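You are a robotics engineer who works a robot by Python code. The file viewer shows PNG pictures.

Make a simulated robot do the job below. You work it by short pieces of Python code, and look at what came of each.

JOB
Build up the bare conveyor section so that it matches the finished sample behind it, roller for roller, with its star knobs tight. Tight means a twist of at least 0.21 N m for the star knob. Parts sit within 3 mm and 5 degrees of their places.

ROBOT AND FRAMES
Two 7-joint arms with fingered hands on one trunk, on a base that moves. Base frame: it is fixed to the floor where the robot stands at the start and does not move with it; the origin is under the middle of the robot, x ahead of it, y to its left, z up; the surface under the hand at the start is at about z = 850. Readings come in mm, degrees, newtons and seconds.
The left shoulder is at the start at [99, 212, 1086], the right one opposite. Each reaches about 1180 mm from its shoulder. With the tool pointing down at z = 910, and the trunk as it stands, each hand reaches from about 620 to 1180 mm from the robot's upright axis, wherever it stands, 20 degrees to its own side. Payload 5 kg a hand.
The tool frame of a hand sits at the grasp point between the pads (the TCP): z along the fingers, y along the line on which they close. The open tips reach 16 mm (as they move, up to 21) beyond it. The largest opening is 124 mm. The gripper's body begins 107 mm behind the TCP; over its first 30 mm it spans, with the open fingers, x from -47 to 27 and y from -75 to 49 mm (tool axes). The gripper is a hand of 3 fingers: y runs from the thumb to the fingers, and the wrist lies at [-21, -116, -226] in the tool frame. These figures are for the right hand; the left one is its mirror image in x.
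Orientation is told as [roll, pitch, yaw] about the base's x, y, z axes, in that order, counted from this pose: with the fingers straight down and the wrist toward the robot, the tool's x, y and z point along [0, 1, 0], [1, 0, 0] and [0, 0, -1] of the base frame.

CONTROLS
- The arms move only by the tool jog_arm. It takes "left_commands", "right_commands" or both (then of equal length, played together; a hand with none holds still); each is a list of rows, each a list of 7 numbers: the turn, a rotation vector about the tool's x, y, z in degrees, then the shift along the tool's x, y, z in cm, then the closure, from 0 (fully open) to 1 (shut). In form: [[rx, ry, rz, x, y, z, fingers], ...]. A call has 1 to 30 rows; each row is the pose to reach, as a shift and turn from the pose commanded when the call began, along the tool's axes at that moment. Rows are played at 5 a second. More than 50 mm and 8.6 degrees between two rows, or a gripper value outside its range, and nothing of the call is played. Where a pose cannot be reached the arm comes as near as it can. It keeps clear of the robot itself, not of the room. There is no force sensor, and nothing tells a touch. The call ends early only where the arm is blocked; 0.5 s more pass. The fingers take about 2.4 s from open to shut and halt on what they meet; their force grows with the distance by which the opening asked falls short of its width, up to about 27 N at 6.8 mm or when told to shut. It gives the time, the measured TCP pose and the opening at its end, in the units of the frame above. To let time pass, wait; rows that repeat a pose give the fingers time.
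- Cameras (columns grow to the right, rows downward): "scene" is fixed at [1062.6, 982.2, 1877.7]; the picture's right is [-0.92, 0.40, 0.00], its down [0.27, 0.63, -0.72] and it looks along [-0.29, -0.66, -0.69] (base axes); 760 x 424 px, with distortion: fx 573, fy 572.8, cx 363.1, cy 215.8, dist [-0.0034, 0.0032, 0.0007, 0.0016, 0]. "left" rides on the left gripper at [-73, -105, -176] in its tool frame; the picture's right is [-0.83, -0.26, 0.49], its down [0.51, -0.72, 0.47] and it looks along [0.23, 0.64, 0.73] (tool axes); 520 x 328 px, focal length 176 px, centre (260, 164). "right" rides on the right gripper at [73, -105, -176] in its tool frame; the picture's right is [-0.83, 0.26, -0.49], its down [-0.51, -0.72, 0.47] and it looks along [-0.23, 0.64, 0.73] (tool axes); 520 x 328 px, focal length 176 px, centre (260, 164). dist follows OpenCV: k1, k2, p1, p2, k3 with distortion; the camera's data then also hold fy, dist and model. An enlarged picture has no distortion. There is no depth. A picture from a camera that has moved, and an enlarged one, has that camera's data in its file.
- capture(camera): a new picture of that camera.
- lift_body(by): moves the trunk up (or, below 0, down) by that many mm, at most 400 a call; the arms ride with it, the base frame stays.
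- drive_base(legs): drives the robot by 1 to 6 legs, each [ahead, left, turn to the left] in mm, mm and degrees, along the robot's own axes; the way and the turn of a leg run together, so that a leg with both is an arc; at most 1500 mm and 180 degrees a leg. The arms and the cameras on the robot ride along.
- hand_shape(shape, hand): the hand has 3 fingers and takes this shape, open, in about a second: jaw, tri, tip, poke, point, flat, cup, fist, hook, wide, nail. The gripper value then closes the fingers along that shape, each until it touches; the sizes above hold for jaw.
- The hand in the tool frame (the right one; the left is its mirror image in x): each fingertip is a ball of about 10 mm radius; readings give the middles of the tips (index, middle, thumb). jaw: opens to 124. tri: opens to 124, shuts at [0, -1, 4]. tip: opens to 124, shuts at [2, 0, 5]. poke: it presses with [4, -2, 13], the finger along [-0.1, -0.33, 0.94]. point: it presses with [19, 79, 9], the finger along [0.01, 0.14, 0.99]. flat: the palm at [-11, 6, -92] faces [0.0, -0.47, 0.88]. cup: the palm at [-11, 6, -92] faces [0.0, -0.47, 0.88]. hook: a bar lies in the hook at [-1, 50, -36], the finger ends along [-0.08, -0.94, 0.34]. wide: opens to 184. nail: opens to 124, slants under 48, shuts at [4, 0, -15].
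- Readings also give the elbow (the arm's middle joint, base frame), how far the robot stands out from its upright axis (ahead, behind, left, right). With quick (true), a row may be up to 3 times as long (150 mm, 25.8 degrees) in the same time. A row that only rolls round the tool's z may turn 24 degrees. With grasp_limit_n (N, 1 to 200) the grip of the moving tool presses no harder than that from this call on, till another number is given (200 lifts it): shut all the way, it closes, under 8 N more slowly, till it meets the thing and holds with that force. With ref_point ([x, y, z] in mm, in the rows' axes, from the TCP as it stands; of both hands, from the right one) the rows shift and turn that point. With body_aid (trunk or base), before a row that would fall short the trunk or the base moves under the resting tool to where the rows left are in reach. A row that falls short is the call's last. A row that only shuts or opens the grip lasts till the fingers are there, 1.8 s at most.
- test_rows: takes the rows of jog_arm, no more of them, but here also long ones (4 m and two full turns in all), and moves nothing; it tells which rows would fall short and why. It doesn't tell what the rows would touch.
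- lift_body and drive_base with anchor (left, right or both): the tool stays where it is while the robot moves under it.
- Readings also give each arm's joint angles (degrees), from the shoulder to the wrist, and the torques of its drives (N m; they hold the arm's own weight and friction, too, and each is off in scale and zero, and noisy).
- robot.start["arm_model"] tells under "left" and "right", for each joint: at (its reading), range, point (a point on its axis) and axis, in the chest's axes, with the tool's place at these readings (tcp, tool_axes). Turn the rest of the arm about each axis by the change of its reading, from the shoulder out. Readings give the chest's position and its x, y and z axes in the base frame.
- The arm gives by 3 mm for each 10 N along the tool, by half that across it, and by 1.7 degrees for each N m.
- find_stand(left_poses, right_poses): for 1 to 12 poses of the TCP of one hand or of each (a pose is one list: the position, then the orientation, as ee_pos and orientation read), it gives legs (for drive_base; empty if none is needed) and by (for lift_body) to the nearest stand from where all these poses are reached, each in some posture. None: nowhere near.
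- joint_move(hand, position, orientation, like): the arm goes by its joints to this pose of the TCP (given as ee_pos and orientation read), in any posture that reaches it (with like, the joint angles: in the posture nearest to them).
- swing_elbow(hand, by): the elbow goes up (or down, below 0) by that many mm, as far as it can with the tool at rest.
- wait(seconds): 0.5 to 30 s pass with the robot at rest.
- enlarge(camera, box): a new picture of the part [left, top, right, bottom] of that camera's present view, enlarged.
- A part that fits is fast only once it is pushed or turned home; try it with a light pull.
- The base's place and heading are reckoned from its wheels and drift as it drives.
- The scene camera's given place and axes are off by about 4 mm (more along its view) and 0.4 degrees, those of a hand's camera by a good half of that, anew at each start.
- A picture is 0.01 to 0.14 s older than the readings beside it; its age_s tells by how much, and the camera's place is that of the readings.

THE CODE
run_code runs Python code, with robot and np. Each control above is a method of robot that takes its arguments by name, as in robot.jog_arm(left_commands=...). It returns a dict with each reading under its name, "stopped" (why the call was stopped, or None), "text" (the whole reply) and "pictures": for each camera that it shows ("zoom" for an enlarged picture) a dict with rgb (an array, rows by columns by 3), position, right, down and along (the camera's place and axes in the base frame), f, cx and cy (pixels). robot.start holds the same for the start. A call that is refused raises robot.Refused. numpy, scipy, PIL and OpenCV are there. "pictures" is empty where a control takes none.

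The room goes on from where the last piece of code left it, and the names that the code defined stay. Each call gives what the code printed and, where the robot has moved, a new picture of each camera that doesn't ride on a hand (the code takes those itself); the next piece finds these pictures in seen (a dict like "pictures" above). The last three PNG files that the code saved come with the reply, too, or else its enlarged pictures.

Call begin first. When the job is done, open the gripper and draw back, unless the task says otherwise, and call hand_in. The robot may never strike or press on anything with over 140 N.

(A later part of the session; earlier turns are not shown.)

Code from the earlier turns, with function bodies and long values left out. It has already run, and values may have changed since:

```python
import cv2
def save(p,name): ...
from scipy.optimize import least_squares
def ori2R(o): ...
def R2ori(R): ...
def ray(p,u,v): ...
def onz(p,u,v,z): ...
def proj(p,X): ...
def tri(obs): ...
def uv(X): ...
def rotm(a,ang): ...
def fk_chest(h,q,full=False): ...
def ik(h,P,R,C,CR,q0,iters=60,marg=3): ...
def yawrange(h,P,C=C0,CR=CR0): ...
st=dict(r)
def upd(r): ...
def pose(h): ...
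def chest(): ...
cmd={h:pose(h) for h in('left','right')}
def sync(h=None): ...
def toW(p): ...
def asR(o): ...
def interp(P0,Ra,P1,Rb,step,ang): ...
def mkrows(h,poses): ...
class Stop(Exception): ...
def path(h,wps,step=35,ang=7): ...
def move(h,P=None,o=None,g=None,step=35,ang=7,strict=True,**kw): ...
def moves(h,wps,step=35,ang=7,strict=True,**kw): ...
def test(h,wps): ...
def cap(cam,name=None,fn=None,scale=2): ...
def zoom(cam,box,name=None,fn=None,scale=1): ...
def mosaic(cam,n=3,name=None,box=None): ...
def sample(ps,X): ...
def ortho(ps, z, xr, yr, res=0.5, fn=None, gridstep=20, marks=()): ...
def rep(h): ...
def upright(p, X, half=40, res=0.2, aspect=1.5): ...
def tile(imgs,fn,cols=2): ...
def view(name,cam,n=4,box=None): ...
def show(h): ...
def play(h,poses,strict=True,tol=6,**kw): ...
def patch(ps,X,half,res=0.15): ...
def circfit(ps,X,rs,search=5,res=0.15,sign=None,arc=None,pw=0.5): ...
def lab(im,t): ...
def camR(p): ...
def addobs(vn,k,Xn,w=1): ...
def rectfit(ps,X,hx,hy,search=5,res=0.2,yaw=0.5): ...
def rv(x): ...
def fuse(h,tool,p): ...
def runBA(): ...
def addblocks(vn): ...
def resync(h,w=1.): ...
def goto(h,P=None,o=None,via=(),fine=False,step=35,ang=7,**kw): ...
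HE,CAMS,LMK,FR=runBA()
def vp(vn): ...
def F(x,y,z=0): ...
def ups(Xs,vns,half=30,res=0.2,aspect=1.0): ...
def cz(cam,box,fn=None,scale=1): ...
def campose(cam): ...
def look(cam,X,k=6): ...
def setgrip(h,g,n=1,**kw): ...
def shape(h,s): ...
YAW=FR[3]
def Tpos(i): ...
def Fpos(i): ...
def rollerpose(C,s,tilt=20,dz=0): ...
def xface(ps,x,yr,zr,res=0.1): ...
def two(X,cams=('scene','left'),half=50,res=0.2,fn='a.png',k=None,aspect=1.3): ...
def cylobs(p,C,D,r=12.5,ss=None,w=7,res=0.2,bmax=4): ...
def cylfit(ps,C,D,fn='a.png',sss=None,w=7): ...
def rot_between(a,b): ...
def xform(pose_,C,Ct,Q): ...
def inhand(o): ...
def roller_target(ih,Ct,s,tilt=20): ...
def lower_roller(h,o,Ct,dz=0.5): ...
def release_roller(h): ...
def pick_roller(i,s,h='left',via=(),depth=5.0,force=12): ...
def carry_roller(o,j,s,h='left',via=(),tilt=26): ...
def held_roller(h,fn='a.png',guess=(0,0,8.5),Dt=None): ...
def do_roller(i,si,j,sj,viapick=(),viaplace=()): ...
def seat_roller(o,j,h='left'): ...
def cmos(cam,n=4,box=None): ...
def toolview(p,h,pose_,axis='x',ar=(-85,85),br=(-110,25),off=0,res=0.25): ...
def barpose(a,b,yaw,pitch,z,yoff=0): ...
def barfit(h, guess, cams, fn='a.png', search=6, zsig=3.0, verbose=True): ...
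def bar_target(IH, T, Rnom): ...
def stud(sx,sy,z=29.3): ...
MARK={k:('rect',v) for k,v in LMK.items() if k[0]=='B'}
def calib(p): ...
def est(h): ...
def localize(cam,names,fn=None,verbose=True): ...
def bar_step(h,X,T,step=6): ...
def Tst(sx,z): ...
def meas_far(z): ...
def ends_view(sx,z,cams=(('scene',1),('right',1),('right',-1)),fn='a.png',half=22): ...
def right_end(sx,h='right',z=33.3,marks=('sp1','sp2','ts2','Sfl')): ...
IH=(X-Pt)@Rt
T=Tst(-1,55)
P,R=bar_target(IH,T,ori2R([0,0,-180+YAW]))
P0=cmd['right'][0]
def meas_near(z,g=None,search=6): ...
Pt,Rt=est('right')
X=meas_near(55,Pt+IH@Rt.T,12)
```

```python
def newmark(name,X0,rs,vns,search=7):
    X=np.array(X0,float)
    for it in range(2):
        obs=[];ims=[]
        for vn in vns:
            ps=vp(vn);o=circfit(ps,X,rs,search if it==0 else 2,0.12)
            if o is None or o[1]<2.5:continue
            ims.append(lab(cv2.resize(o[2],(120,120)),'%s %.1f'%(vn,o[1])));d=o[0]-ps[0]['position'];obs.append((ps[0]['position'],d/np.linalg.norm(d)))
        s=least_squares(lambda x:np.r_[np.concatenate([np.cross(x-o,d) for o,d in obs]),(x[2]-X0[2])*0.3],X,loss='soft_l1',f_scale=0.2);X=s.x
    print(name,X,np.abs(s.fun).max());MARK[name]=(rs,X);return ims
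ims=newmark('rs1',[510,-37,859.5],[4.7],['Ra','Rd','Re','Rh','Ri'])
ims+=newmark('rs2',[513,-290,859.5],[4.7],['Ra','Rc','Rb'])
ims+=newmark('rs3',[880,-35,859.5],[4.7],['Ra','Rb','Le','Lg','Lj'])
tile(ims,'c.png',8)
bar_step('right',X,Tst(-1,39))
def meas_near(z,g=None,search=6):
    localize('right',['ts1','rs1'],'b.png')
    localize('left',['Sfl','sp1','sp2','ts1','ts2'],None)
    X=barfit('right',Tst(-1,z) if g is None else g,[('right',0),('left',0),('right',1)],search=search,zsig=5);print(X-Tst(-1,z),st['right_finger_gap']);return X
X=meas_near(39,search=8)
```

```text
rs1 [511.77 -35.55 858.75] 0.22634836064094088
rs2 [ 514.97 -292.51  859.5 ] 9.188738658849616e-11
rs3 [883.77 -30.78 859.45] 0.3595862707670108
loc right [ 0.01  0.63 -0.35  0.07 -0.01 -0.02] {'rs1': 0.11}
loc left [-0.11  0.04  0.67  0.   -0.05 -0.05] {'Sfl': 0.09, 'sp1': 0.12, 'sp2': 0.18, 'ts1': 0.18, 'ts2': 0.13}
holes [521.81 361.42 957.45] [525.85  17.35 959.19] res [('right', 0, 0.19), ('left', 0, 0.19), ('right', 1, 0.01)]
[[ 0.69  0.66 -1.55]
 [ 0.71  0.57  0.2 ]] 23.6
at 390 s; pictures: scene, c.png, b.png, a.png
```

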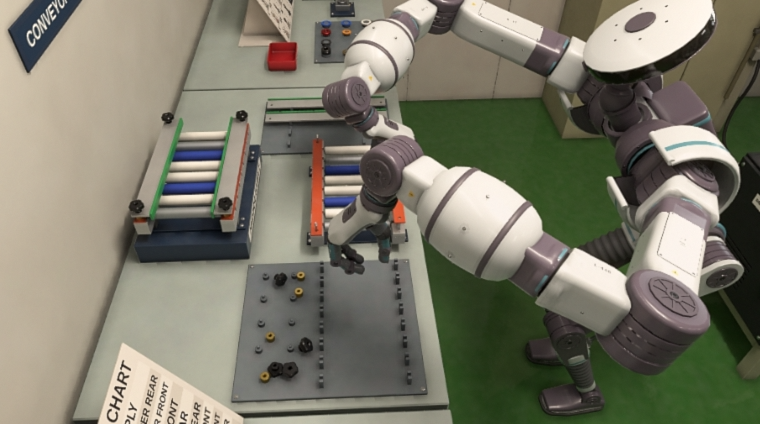

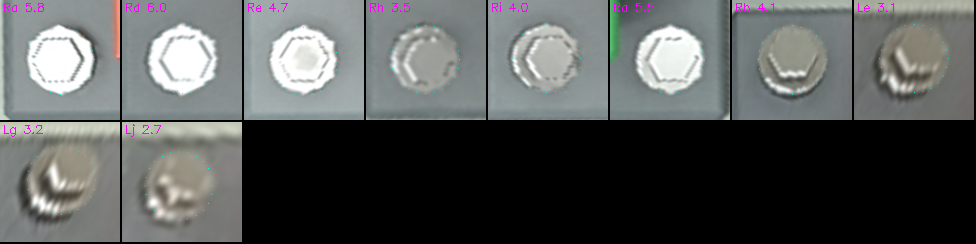

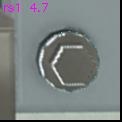

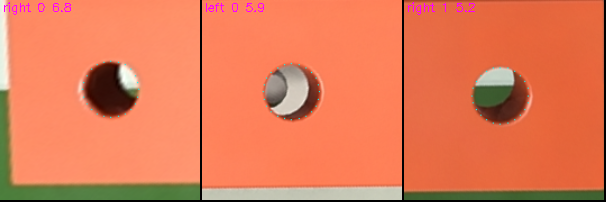

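```python
P,R=cmd['right'];P=P+[-0.4,-0.4,0]
moves('right',[(P+[0,0,-3],R),(P+[0,0,-11],R)],step=2)
ends_view(-1,22,(('left',1),('right',1),('right',-1)));show('right')
```

```text
right P [523.34 188.68 947.7 ] ori [  -0.9    0.1 -178.6] gap 23.6 q [144.9, 25.5, -107.7, 89.7, -40.7, 100.0, 58.9] elbow [ 391.99 -152.23 1231.3 ] t 391.2
at 391 s; pictures: scene, a.png
```

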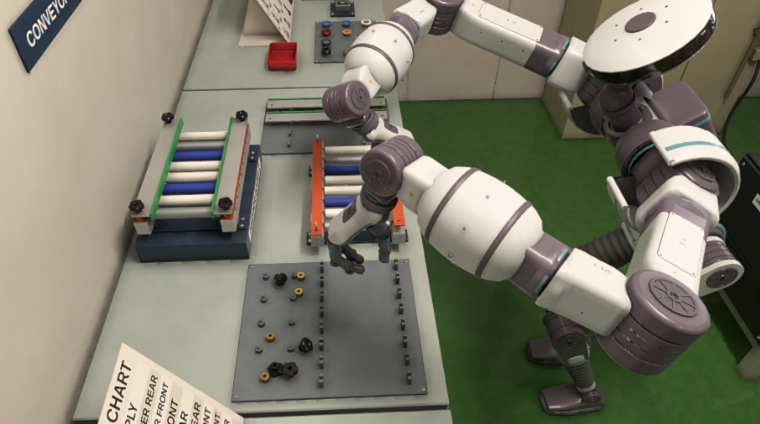

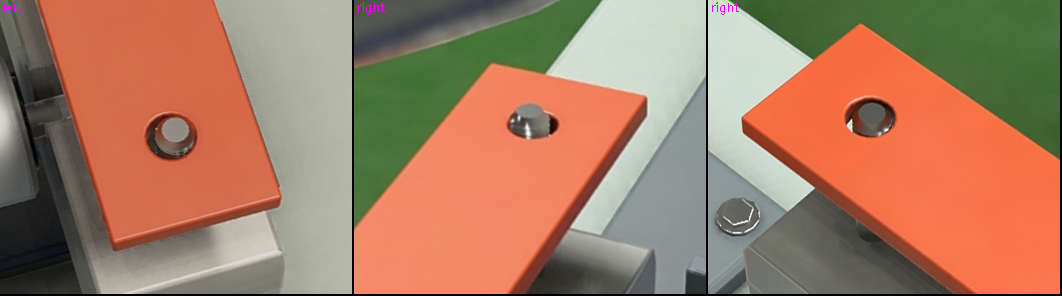

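```python
P,R=cmd['right'];move('right',P+[0,0,-15],R,step=3);show('right')
setgrip('right',0.7,2);P,R=cmd['right']
move('right',P+[0,0,30],R,step=10)
ends_view(-1,12,(('left',1),('right',1),('right',-1)))
move('right',P+[0,0,70],R)
goto('right',[600,-120,1040],[0,0,0],via=[([580,50,1020],[0,0,-90])]);show('right')
goto('left',[700,600,980],[0,0,60]);show('left')
m=cmos('left',5,(230,0,520,328))
localize('left',['sp1','sp2','sp3','sp4','ts2'])
m=cmos('left',5,(230,0,520,328))
ortho(m,872,(700,860),(420,750),0.3,'b.png',gridstep=10);
```

```text
right P [524.41 189.52 933.4 ] ori [  -0.9    0.2 -178.6] gap 23.6 q [143.8, 25.6, -108.0, 89.9, -41.7, 99.1, 58.7] elbow [ 392.86 -153.94 1221.4 ] t 392.7
right P [ 601.45 -123.35 1036.3 ] ori [-0.1  0.1  0. ] gap 36.0 q [147.7, 70.0, -95.5, 112.7, -102.6, 74.3, -135.3] elbow [ 147.69 -414.61 1168.7 ] t 402.3
left P [700.47 597.3  981.3 ] ori [ 0.   0.1 59.7] gap 29.9 q [146.5, 49.8, -106.0, 95.6, 67.3, -97.1, 101.5] elbow [ 279.14  788.29 1208.2 ] t 404.6
loc left [ 0.19 -0.21 -0.43 -0.04 -0.01 -0.  ] {'sp1': 0.16, 'sp2': 0.15, 'sp3': 0.19, 'sp4': 0.12, 'ts2': 0.15}
at 405 s; pictures: scene, a.png, b.png
```

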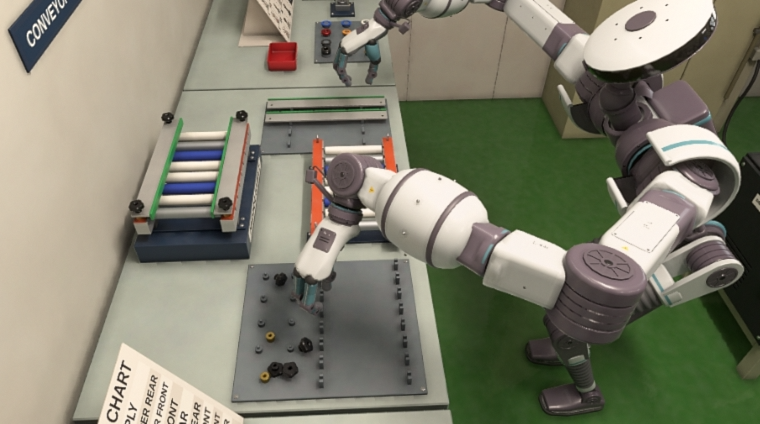

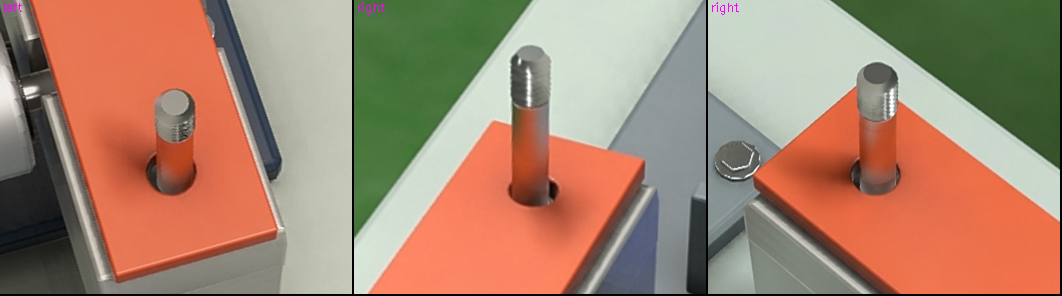

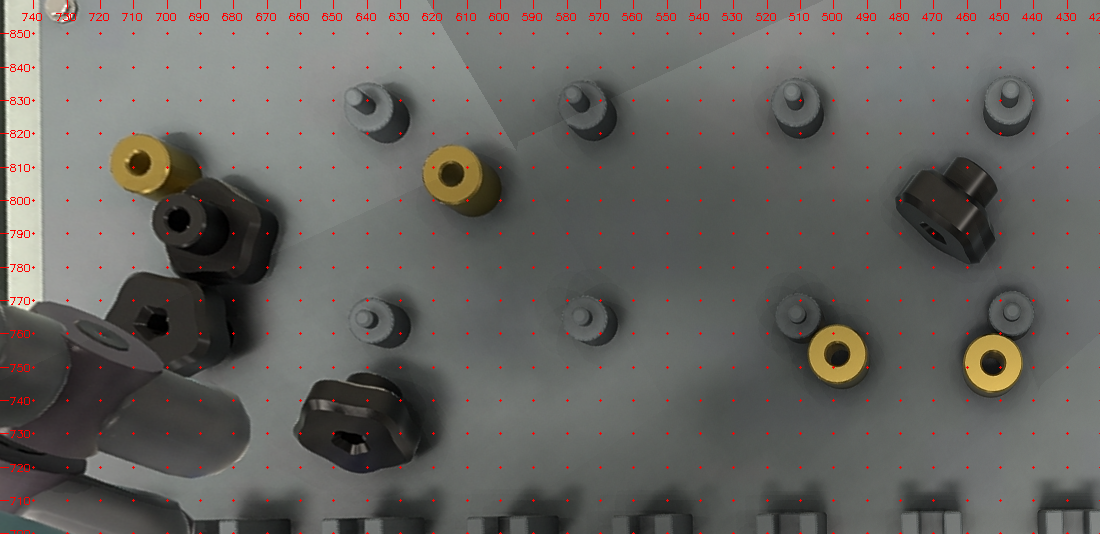

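```python
def sideview(ps,X,half=16,res=0.08,zr=(850,885),lines=()):
    # vertical plane through X facing the camera
    o=(ps[0] if isinstance(ps,list) else ps)['position'];d=np.array(X,float)-o;d[2]=0;d/=np.linalg.norm(d);rt=np.cross(d,[0,0,1.])
    return d,rt
def overlay(ps,X,pts,half=25,res=0.12,aspect=1.0,col=(0,255,255)):
    ps=ps if isinstance(ps,list) else [ps]
    im=np.ascontiguousarray(upright(ps,X,half,res,aspect));o=ps[0]['position'];X=np.array(X,float);d=X-o;L=np.linalg.norm(d);d/=L
    rt=np.cross(d,[0,0,1.]);rt/=np.linalg.norm(rt);dn=np.cross(d,rt)
    for q in pts:
        v=q-o;v=v*L/(v@d);j=(v@rt+half*aspect)/res;i=(v@dn+half)/res
        cv2.circle(im,(int(round(j)),int(round(i))),0,col,1 if res>0.1 else 2)
    return im
def ring(c,r,n=40,R=np.eye(3)): return [np.array(c,float)+R@[r*np.cos(t),r*np.sin(t),0] for t in np.linspace(0,2*np.pi,n,endpoint=False)]
ims=[]
for k,vns in(('sp3',['Rd','Rj','L1','S2']),('sp1',['Rd','Rj','Lg','Le'])):
    X=LMK[k]
    for vn in vns: ims.append(lab(overlay(vp(vn),X-[0,0,7],ring(X,9)+ring([X[0],X[1],858],9),18,0.11),vn))
for X in([829,511.5,868],[765.3,510.7,868]):
    for vn in('Rd','Rj','L1','Lg'): ims.append(lab(overlay(vp(vn),X,ring(X,7)+ring([X[0],X[1],858],7)+ring([X[0],X[1],874],2.5,16),18,0.11),vn))
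tile(ims,'a.png',4)
```

```text
at 405 s; pictures: a.png
```

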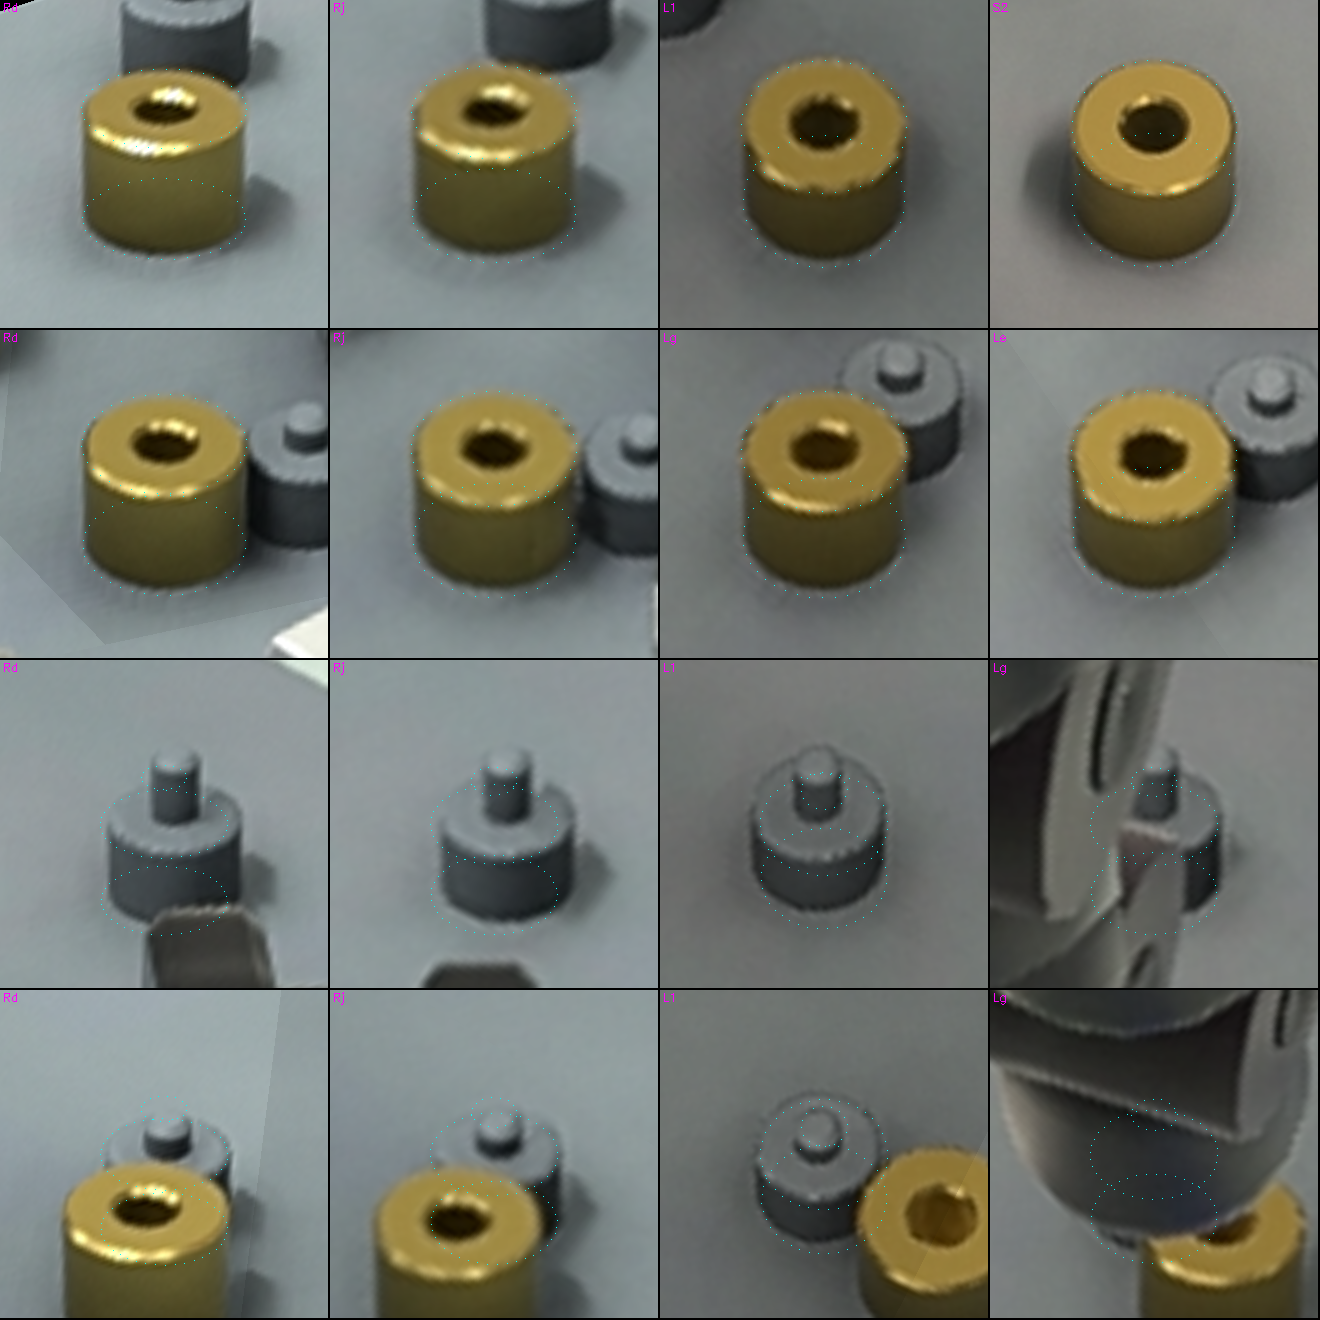

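```python
shape('left','tip')
def pinchpose(C,yaw,z=874.6,xo=-1.0,pitch=0):
    R=ori2R([0,pitch,yaw]);return np.array([C[0],C[1],z])-R@[xo,0,0],R
P,R=pinchpose(LMK['sp3'],0)
goto('left',P+[0,0,22],R,via=[(P+[0,0,90],R,0.76)],fine=True);show('left')
localize('left',['sp1','sp2','ts2','Sfl']);resync('left')
move('left',P+[0,0,5],R,step=8);localize('left',['sp1','sp2','ts2','Sfl']);resync('left',0.8);move('left',P,R)
localize('left',['sp1','sp2','ts2','Sfl']);print(est('left')[0]-P,st['left_finger_gap'],st['left_fingertips'])
two(LMK['sp3'],('scene','left'),half=35,res=0.14)
```

```text
left P [809.08 617.14 895.3 ] ori [ 0.1 -0.2 -0. ] gap 28.6 q [135.2, 52.0, -102.3, 79.2, 77.3, -54.0, 33.1] elbow [ 279.68  801.68 1144.4 ] t 409.2
loc left [ 0.04 -0.1  -0.05 -0.    0.01 -0.01] {'sp1': 0.13, 'sp2': 0.07, 'ts2': 0.07}
loc left [ 0.26  0.19  0.25 -0.   -0.03  0.01] {'sp1': 0.07, 'sp2': 0.12, 'ts2': 0.03}
loc left [-0.28  0.27  0.08  0.01  0.    0.  ] {'sp1': 0.03, 'sp2': 0.11, 'ts2': 0.05}
[-0.38 -0.88  1.32] 28.6 [[-1.9, 25.2, 4.7], [13.0, -3.0, -56.9], [0.6, -25.4, 3.6]]
at 411 s; pictures: scene, a.png
```

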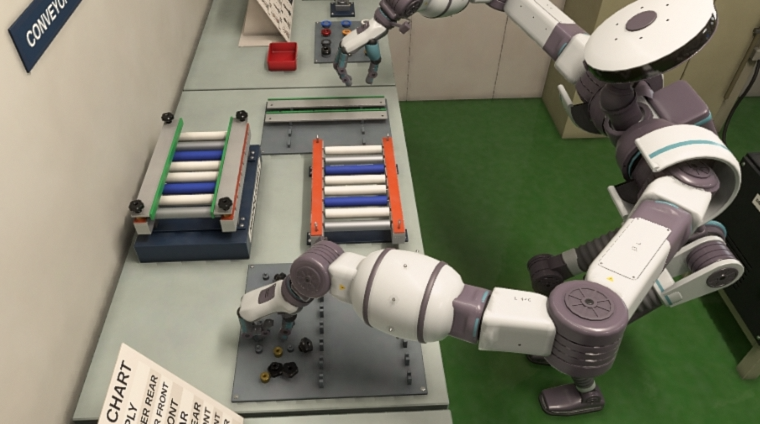

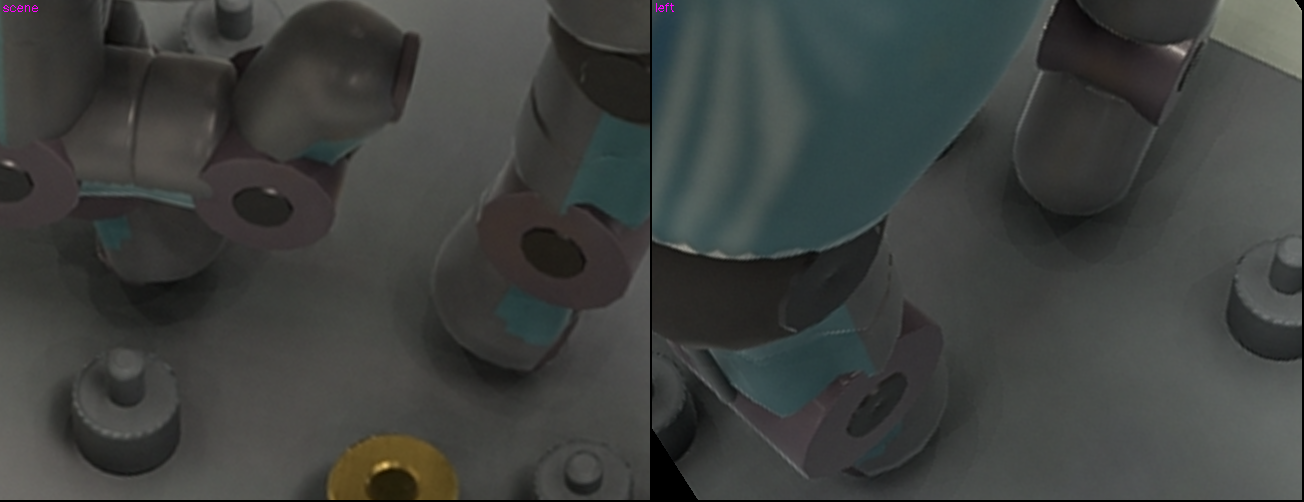

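```python
move('left',P+[0,0,40],R,step=10)
goto('left',[700,600,990],[0,0,60],via=[(P+[0,0,110],R)]);show('left')
localize('left',['sp1','sp2','sp4','ts2'])
m=cmos('left',5,(230,0,520,328))
a=ortho(m,872,(700,860),(420,750),0.3,gridstep=10)
goto('left',[560,480,1040],[0,10,0])
ms=cmos('scene',6,(230,255,350,400));b=ortho(ms,872,(700,860),(420,750),0.3,gridstep=10)
tile([a,b],'a.png',1)
```

```text
left P [700.52 601.07 991.9 ] ori [-0.1  0.  59.9] gap 28.6 q [147.6, 49.7, -106.5, 95.2, 67.8, -97.3, 101.0] elbow [ 278.83  789.67 1213.1 ] t 415.1
loc left [ 0.13 -0.72  0.3  -0.06 -0.03  0.04] {'sp1': 0.1, 'sp2': 0.17, 'sp4': 0.05, 'ts2': 0.16}
at 417 s; pictures: scene, a.png
```

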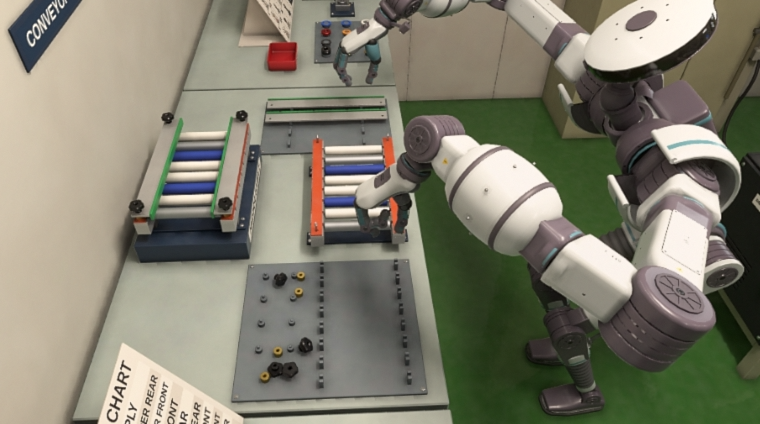

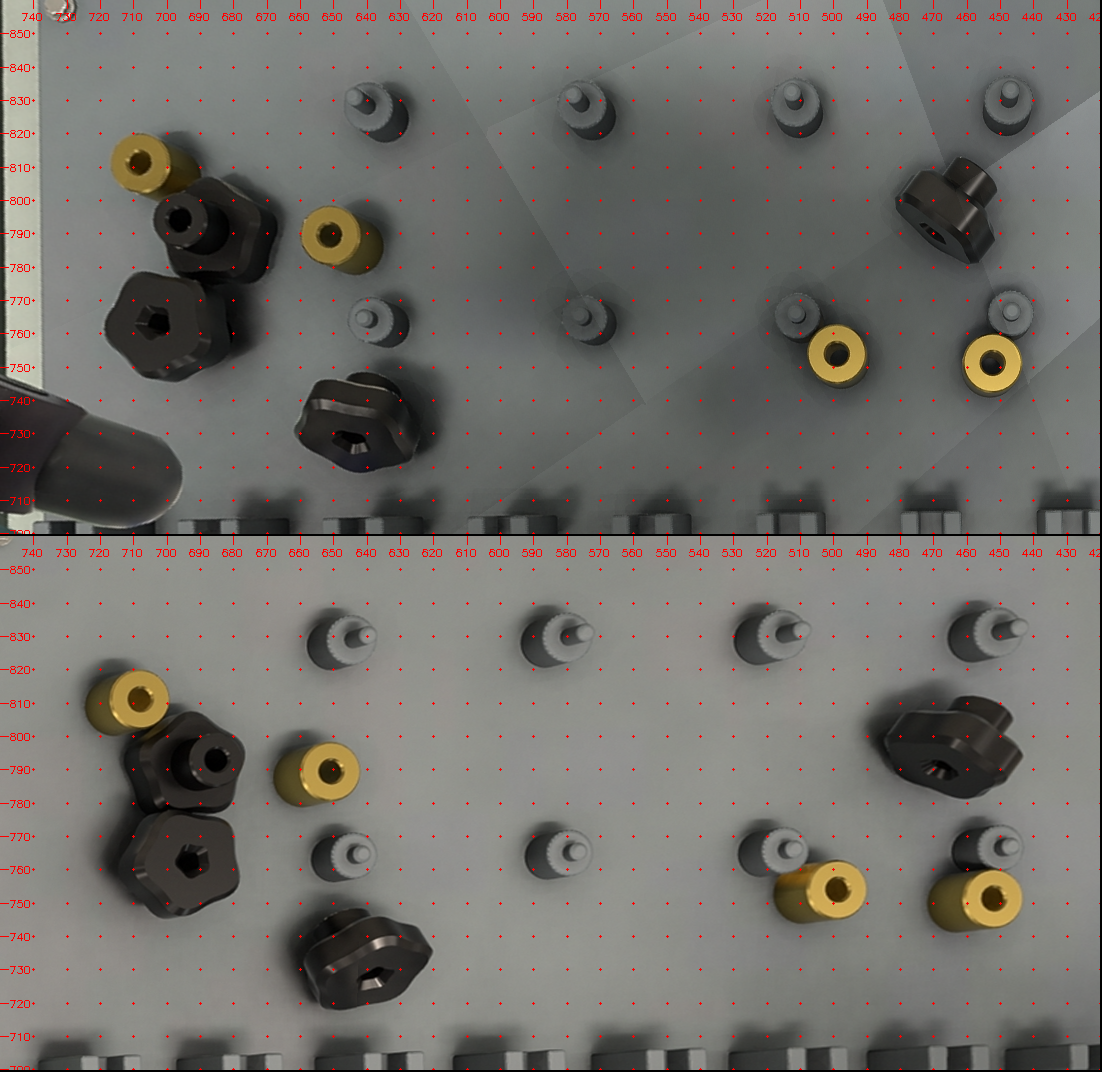

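```python
ims=[]
for i,y in enumerate((447,511,575,639)):
    ims+=newmark('pn%d'%i,[766-0.75*i,y,868],[7.0],['La','Lc','Ld','L1','Le','Lf','S2','Rf'],3)
    ims+=newmark('pf%d'%i,[831-0.75*i,y+1,868],[7.0],['La','Lc','Ld','L1','Le','Lf','S2','Rf'],3)
tile(ims,'b.png',11)
MARK.pop('sp3')
def findspacer(X0,cams=('scene',),search=6,fn=None,zfix=None,rs=(8.8,3.8)):
    obs=[];ims=[]
    for c in cams:
        p=look(c,X0);o=circfit(p,np.array(X0,float),list(rs),search,0.12)
        if o is None:continue
        ims.append(lab(cv2.resize(o[2],(250,250)),'%s %.1f'%(c,o[1])));d=o[0]-p['position'];obs.append((p['position'],d/np.linalg.norm(d),0.2 if c=='scene' else 0.3))
    s=least_squares(lambda x:np.r_[np.concatenate([np.cross(x-o,d)/w for o,d,w in obs]),(x[2]-X0[2])/(zfix or 2.)],np.array(X0,float))
    print('spacer',s.x,[round(float(np.linalg.norm(np.cross(s.x-o,d))),2) for o,d,w in obs])
    if fn:tile(ims,fn,len(ims))
    return s.x
SP3=findspacer([789.7,651,872],zfix=0.01)
PEGS=['pn0','pn1','pn2','pn3','pf0','pf1','pf2','pf3']
TRAYM=['sp1','sp2','ts2','Sfl']+PEGS
def down_on(C,yaw,z=874.2,g=0.76,xo=-1.0,pitch=0,h='left'):
    P,R=pinchpose(C,yaw,z,xo,pitch)
    goto(h,P+[0,0,26],R,via=[(P+[0,0,100],R,g)],fine=True)
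    localize(h,[m for m in TRAYM if m in MARK],verbose=False);resync(h)
    move(h,P+[0,0,5],R,step=8);localize(h,[m for m in TRAYM if m in MARK],verbose=False);resync(h,0.8);move(h,P,R)
    localize(h,[m for m in TRAYM if m in MARK]);print(est(h)[0]-P,st[h+'_finger_gap'],st[h+'_fingertips'])
    return P,R
P,R=down_on(SP3,-38)
two(SP3,('scene','left'),half=35,res=0.14)
```

```text
pn0 [767.13 446.32 867.86] 0.3223733354241034
pf0 [831.97 447.07 867.25] 0.39331905680636225
pn1 [766.5  511.18 867.8 ] 0.05980304126330793
pf1 [831.06 511.98 867.24] 0.22822307729810518
pn2 [765.53 576.24 868.01] 0.08168003689353753
pf2 [830.44 576.85 867.02] 0.2932487268865088
pn3 [764.06 638.51 863.72] 1.3210857472562623
pf3 [829.78 641.88 867.05] 0.2839010747435736
spacer [789.23 651.13 872.  ] [0.0]
loc left [ 0.19 -0.16 -0.21 -0.01  0.05  0.03] {'sp1': 0.46, 'sp2': 0.54, 'ts2': 0.03, 'pn0': 0.04, 'pn1': 0.11, 'pn2': 0.14, 'pn3': 3.09, 'pf0': 0.17, 'pf1': 0.27, 'pf2': 0.14}
[0.59 0.82 0.87] 28.7 [[-1.6, 23.8, 4.8], [13.0, -3.0, -56.9], [-0.2, -24.6, 5.2]]
at 423 s; pictures: scene, b.png, a.png
```

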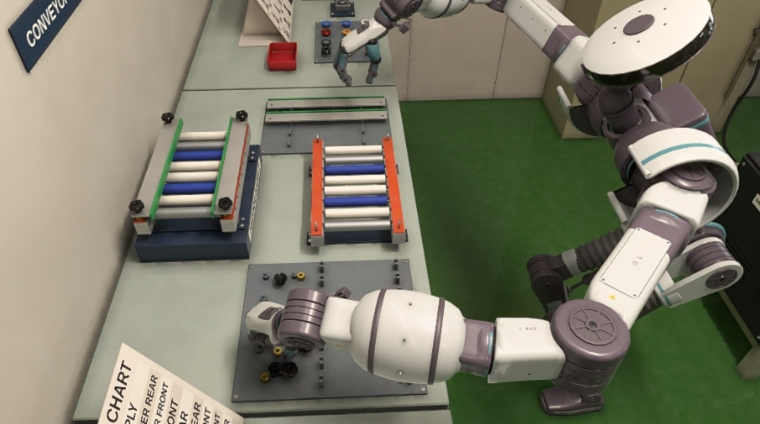

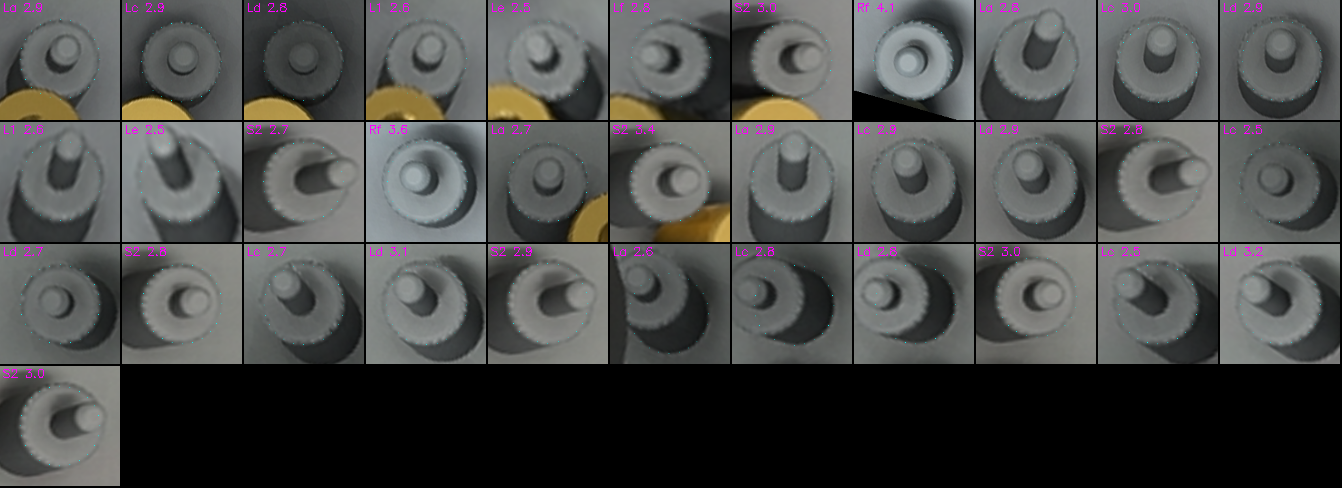

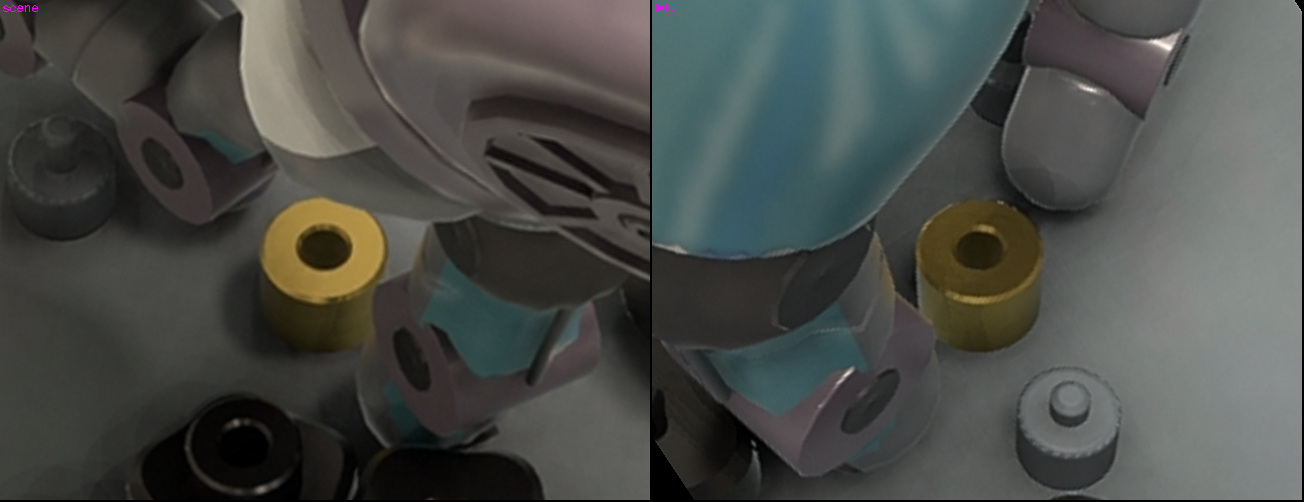

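```python
MARK['pn3']=([7.0],np.array([764.8,641.2,868.]))
move('left',P+[-0.3,-0.5,-1.0],R)
setgrip('left',1,1,grasp_limit_n=7);setgrip('left',1,3);print(st['left_finger_gap'],st['left_fingertips'])
move('left',P+[0,0,30],R,step=7);print(st['left_finger_gap'])
localize('left',TRAYM);Pt,Rt=est('left')
X=findspacer(Pt+Rt@[-1,0,2],('scene','left'),5,'b.png');print(Rt.T@(X-Pt))
two(X,('scene','left'),half=30,res=0.12)
```

```text
11.1 [[-1.4, 16.3, 4.5], [13.0, -4.0, -67.2], [0.1, -16.8, 3.4]]
10.3
loc left [-0.24  0.6   0.02  0.    0.02 -0.01] {'sp1': 0.39, 'sp2': 0.09, 'ts2': 0.13, 'pn0': 0.03, 'pn1': 0.09, 'pn2': 0.13, 'pn3': 0.23, 'pf0': 0.14, 'pf1': 0.16, 'pf2': 0.13}
spacer [789.7  650.26 900.1 ] [0.03, 0.06]
[-2.47  0.44  3.  ]
at 427 s; pictures: scene, b.png, a.png
```

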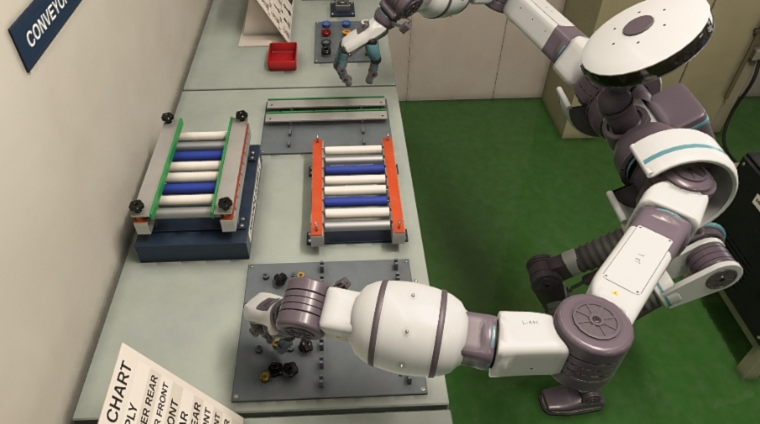

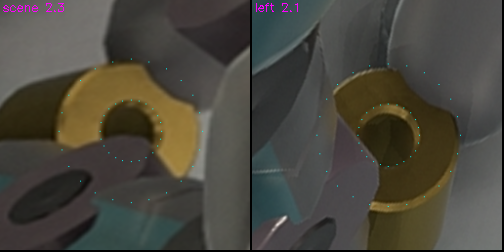

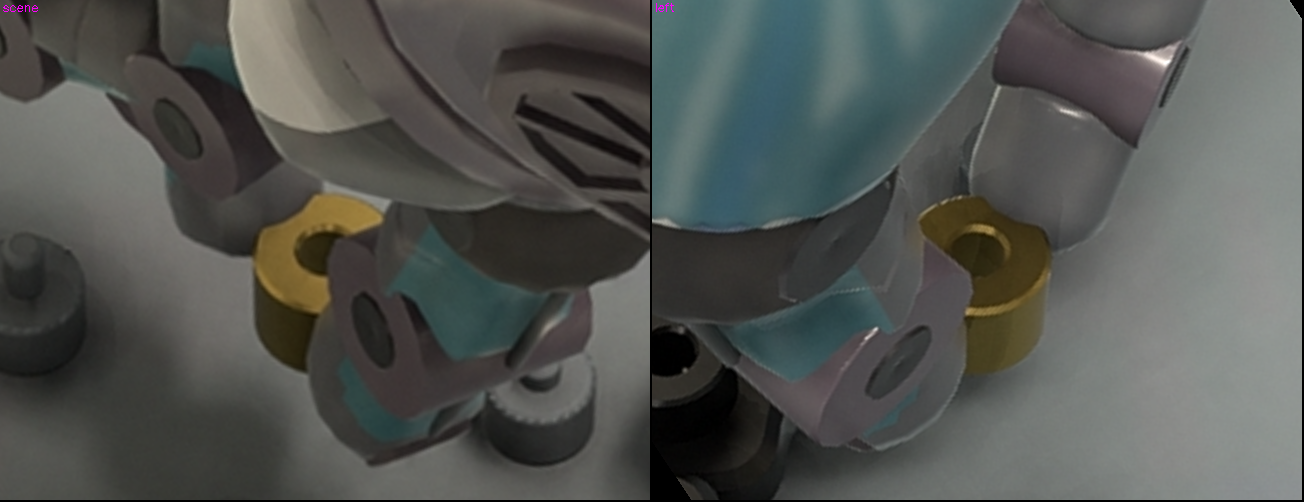

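```python
FRM=['Sfl','Sfr','Snl','Snr','rs3','rs1','ts1','ts2','g1f','g1n','g2f','g2n','sp1','sp2','pn0','pf0']
def over_stud(c,sx,sy,yaw,top=47,h='left',cams=('scene','left')):
    R=ori2R([0,0,yaw]);P=stud(sx,sy,top)-R@c;P0=cmd[h][0]
    goto(h,P,R,via=[([P0[0],P0[1],990],None),([P[0],P[1],990],R)],fine=True);print(st[h+'_finger_gap'])
    return meas_sp(c,sx,sy,h,cams)
def meas_sp(c,sx,sy,h='left',cams=('scene','left'),fn='b.png'):
    me='S%s%s'%('f' if sx>0 else 'n','l' if sy>0 else 'r')
    localize(h,[m for m in FRM if m in MARK and m!=me]);Pt,Rt=est(h)
    X=findspacer(Pt+Rt@c,cams,3.5,fn,zfix=1.0);print('in tool',Rt.T@(X-Pt),'vs stud',X-stud(sx,sy,0));return X
c=Rt.T@(X-Pt)
X=over_stud(c,1,1,-10)
two(X-[0,0,10],('scene','left'),half=30,res=0.12)
```

```text
10.3
loc left [-0.04  0.23  0.26  0.02 -0.01  0.02] {'rs3': 0.02, 'sp2': 0.05}
spacer [714.73 362.81 966.16] [0.07, 0.14]
in tool [-3.5   0.31  2.93] vs stud [-0.38 -0.22 46.16]
at 432 s; pictures: scene, b.png, a.png
```

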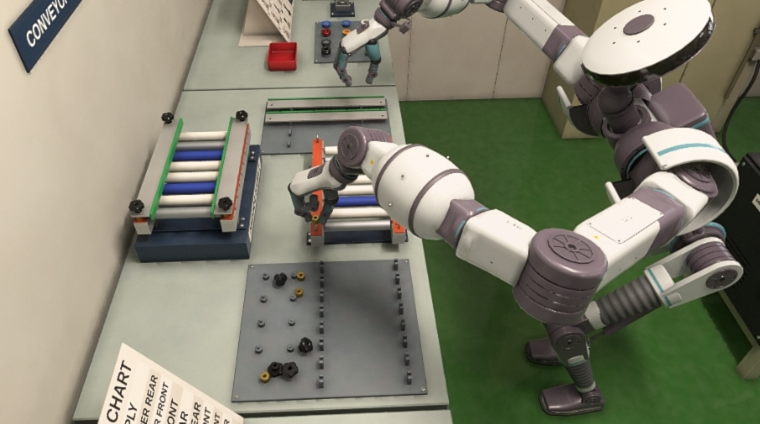

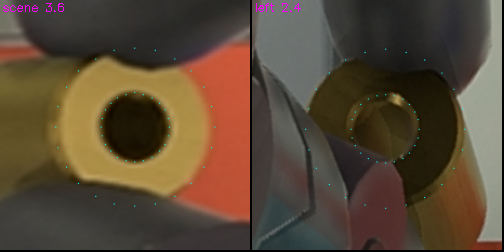

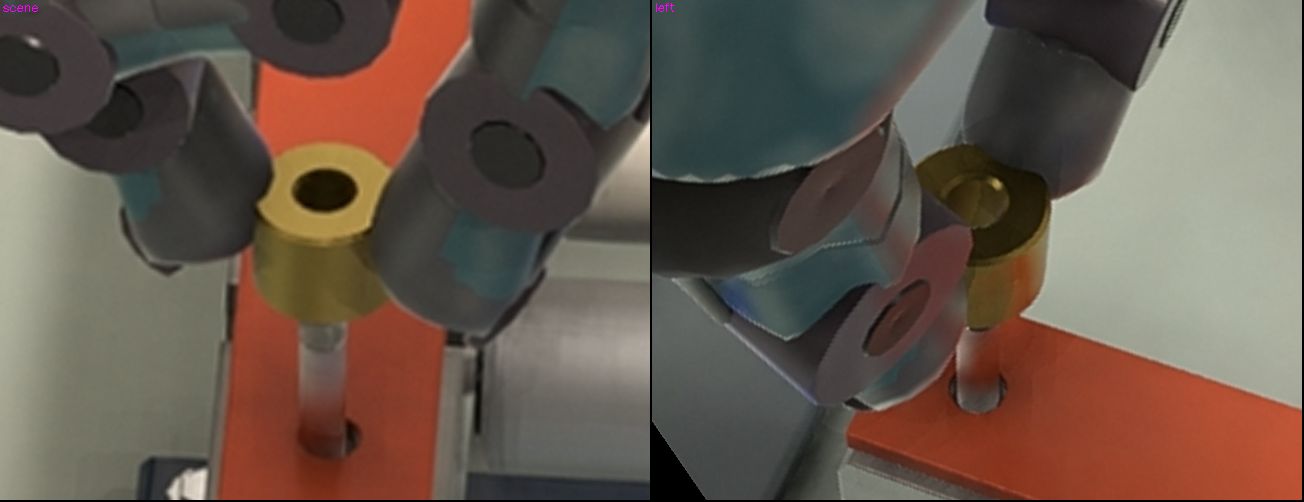

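```python
def slide_on(X,sx,sy,h='left',cams=('scene','left')):
    P,R=cmd[h];d=stud(sx,sy,0)-X;P=P+[d[0]*.7,d[1]*.7,0];z0=X[2]
    moves(h,[(P+[0,0,-2],R),(P+[0,0,947-z0],R)],step=3)
    two(stud(sx,sy,24),cams,half=30,res=0.12);print(st[h+'_finger_gap']);return P,R,z0
def let_go(P,R,z0,h='left',top=938.5):
    move(h,P+[0,0,top-z0],R,step=3);setgrip(h,0.76,2);move(h,P+[0,0,top-z0+25],R,step=9);move(h,[P[0],P[1],995],R)
s=slide_on(X,1,1)
```

```text
13.8
at 434 s; pictures: scene, a.png
```

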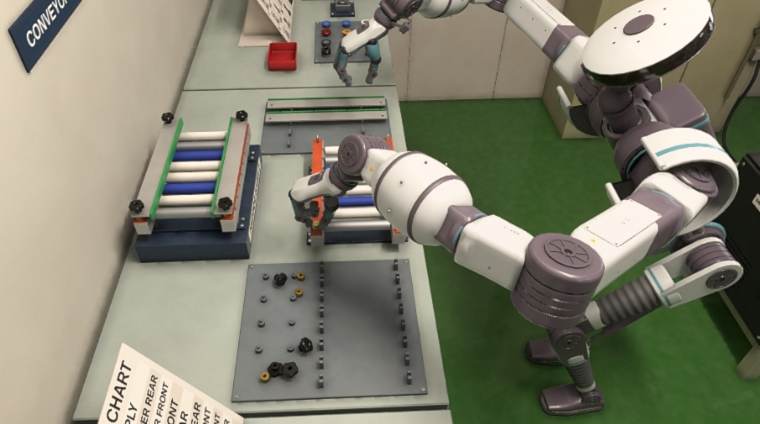

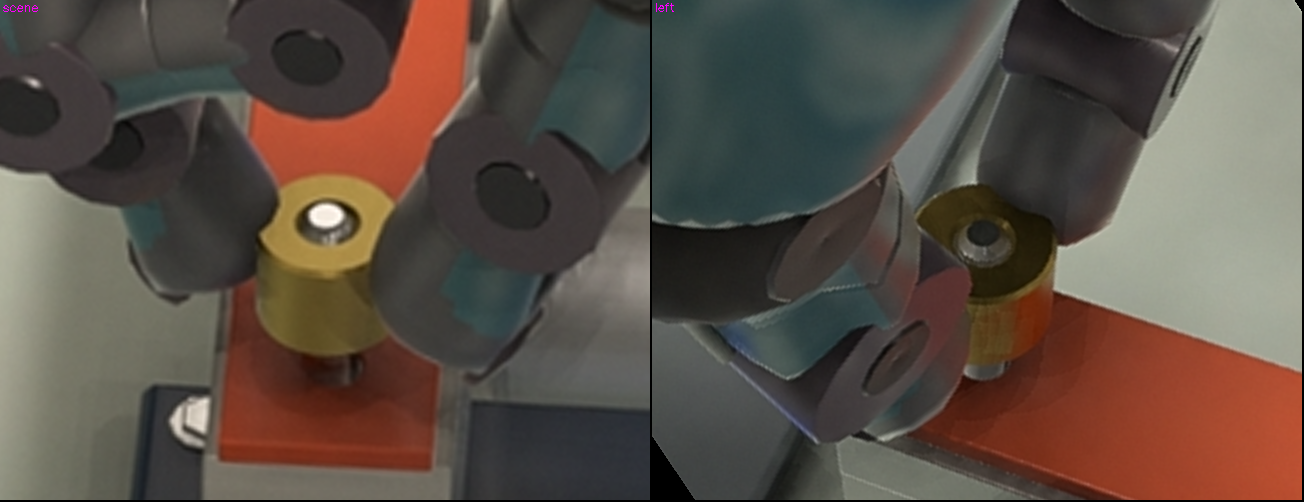

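```python
let_go(*s)
SP1=findspacer(LMK['sp1'],zfix=0.01)
MARK.pop('sp1');TRAYM=['sp2','ts2']+PEGS
P,R=down_on(LMK['sp1'],70,z=873.5)
Xs=findspacer(LMK['sp1'],('left',),zfix=0.01);Pt,Rt=est('left');print(Rt.T@(Xs-Pt))
two(LMK['sp1'],('scene','left'),half=35,res=0.14)
```

```text
spacer [751.24 452.43 872.06] [0.0]
loc left [ 0.01  0.12 -0.24 -0.06  0.    0.02] {'ts2': 0.09, 'pn0': 0.05, 'pf0': 0.21, 'pf1': 0.08, 'pf2': 0.16, 'pf3': 0.05}
[0.07 0.27 1.59] 27.1 [[-1.5, 24.4, 4.9], [12.5, -3.8, -57.2], [-0.4, -25.4, 4.2]]
spacer [751.65 451.9  872.06] [0.0]
[-1.52 -0.47  3.02]
at 445 s; pictures: scene, a.png
```

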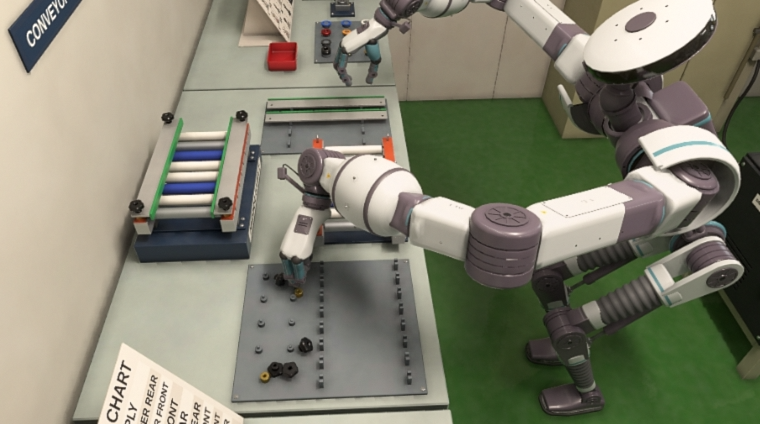

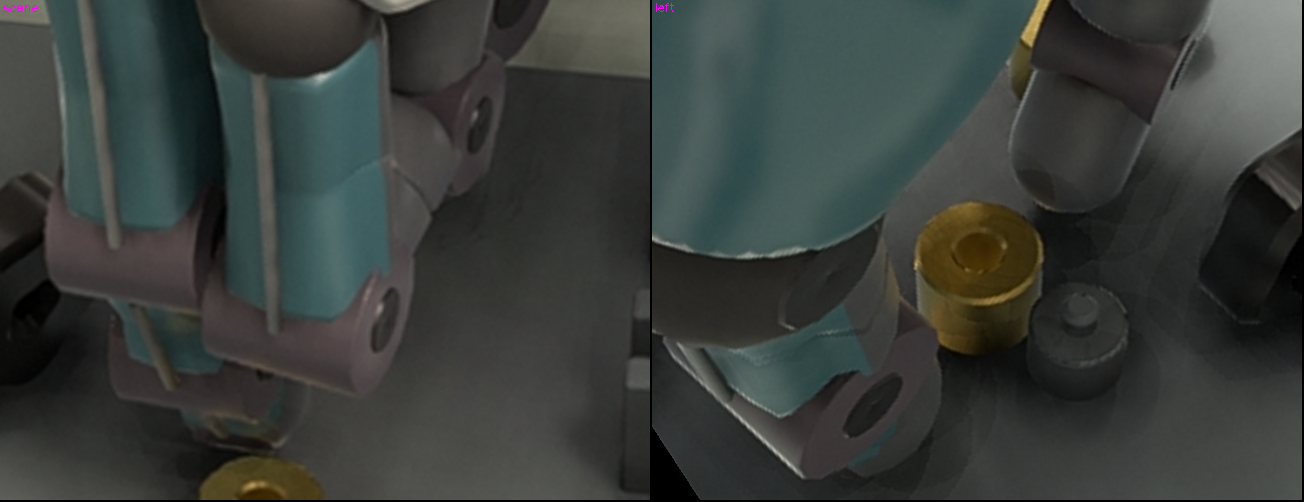

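```python
def grab_spacer(P,R,h='left',cams=('left',)):
    move(h,P+[0,0,-0.7],R)
    setgrip(h,1,1,grasp_limit_n=6);setgrip(h,1,3);print(st[h+'_finger_gap'],st[h+'_fingertips'])
    move(h,P+[0,0,28],R,step=7);print(st[h+'_finger_gap'])
    if not 8<st[h+'_finger_gap']<19: raise Stop('no spacer')
    Pt,Rt=est(h);X=findspacer(Pt+Rt@[-2,0,3],cams,4,'c.png',zfix=0.5);c=Rt.T@(X-Pt);print(c);return c
c=grab_spacer(P,R)
X=over_stud(c,-1,1,10)
two(X-[0,0,10],('scene','left'),half=30,res=0.12)
```

```text
21.1 [[-3.3, 15.9, 3.9], [11.5, -2.6, -70.9], [-0.4, -17.1, 2.0]]
21.0
Traceback (most recent call last):
  File "code73", line 8, in <module>
    c=grab_spacer(P,R)
  File "code73", line 6, in grab_spacer
    if not 8<st[h+'_finger_gap']<19: raise Stop('no spacer')
                                     ^^^^^^^^^^^^^^^^^^^^^^^
Stop: no spacer
at 449 s; pictures: scene
```

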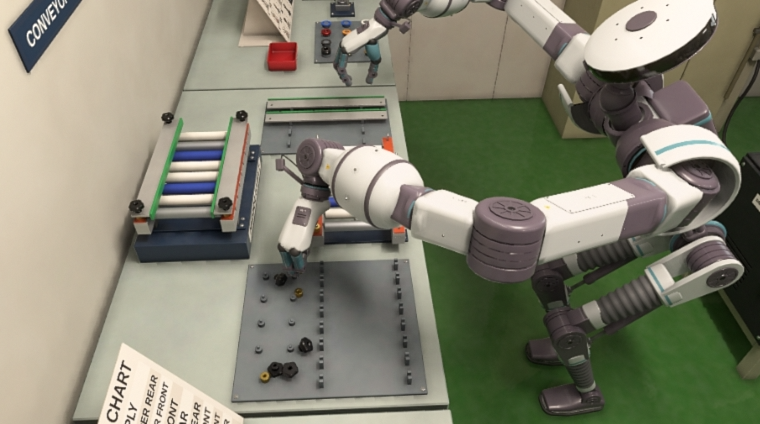

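```python
Pt,Rt=est('left');X=findspacer(Pt+Rt@[-2,0,3],('left',),4,'c.png',zfix=0.5);c=Rt.T@(X-Pt);print(c)
two(X,('scene','left'),half=30,res=0.12)
```

```text
spacer [753.06 453.41 898.52] [0.0]
[-1.45  0.4   3.  ]
at 449 s; pictures: c.png, a.png
```

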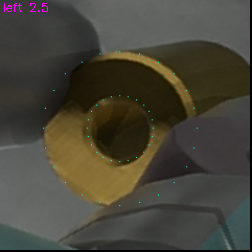

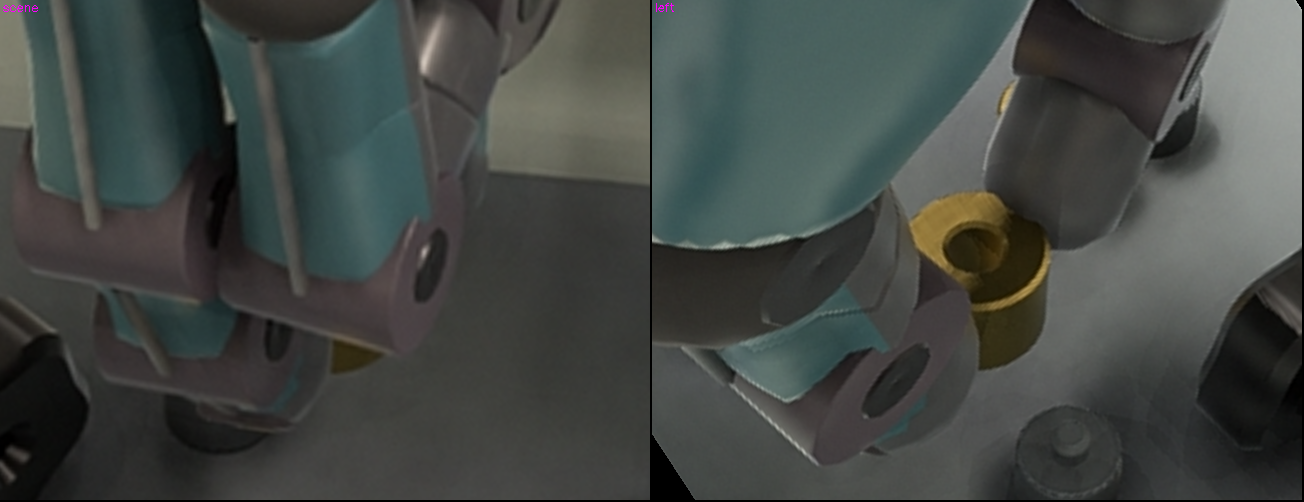

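```python
X=over_stud(c,-1,1,0)
two(X-[0,0,10],('scene','left'),half=30,res=0.12)
```

```text
15.4
loc left [ 0.69  0.33  0.19 -0.05 -0.07 -0.01] {'Sfl': 0.13, 'rs3': 0.1, 'ts1': 0.49, 'ts2': 0.12}
spacer [521.73 360.17 966.68] [0.16, 0.37]
in tool [-1.81  0.39  3.7 ] vs stud [ 0.61 -0.59 46.69]
at 453 s; pictures: scene, b.png, a.png
```

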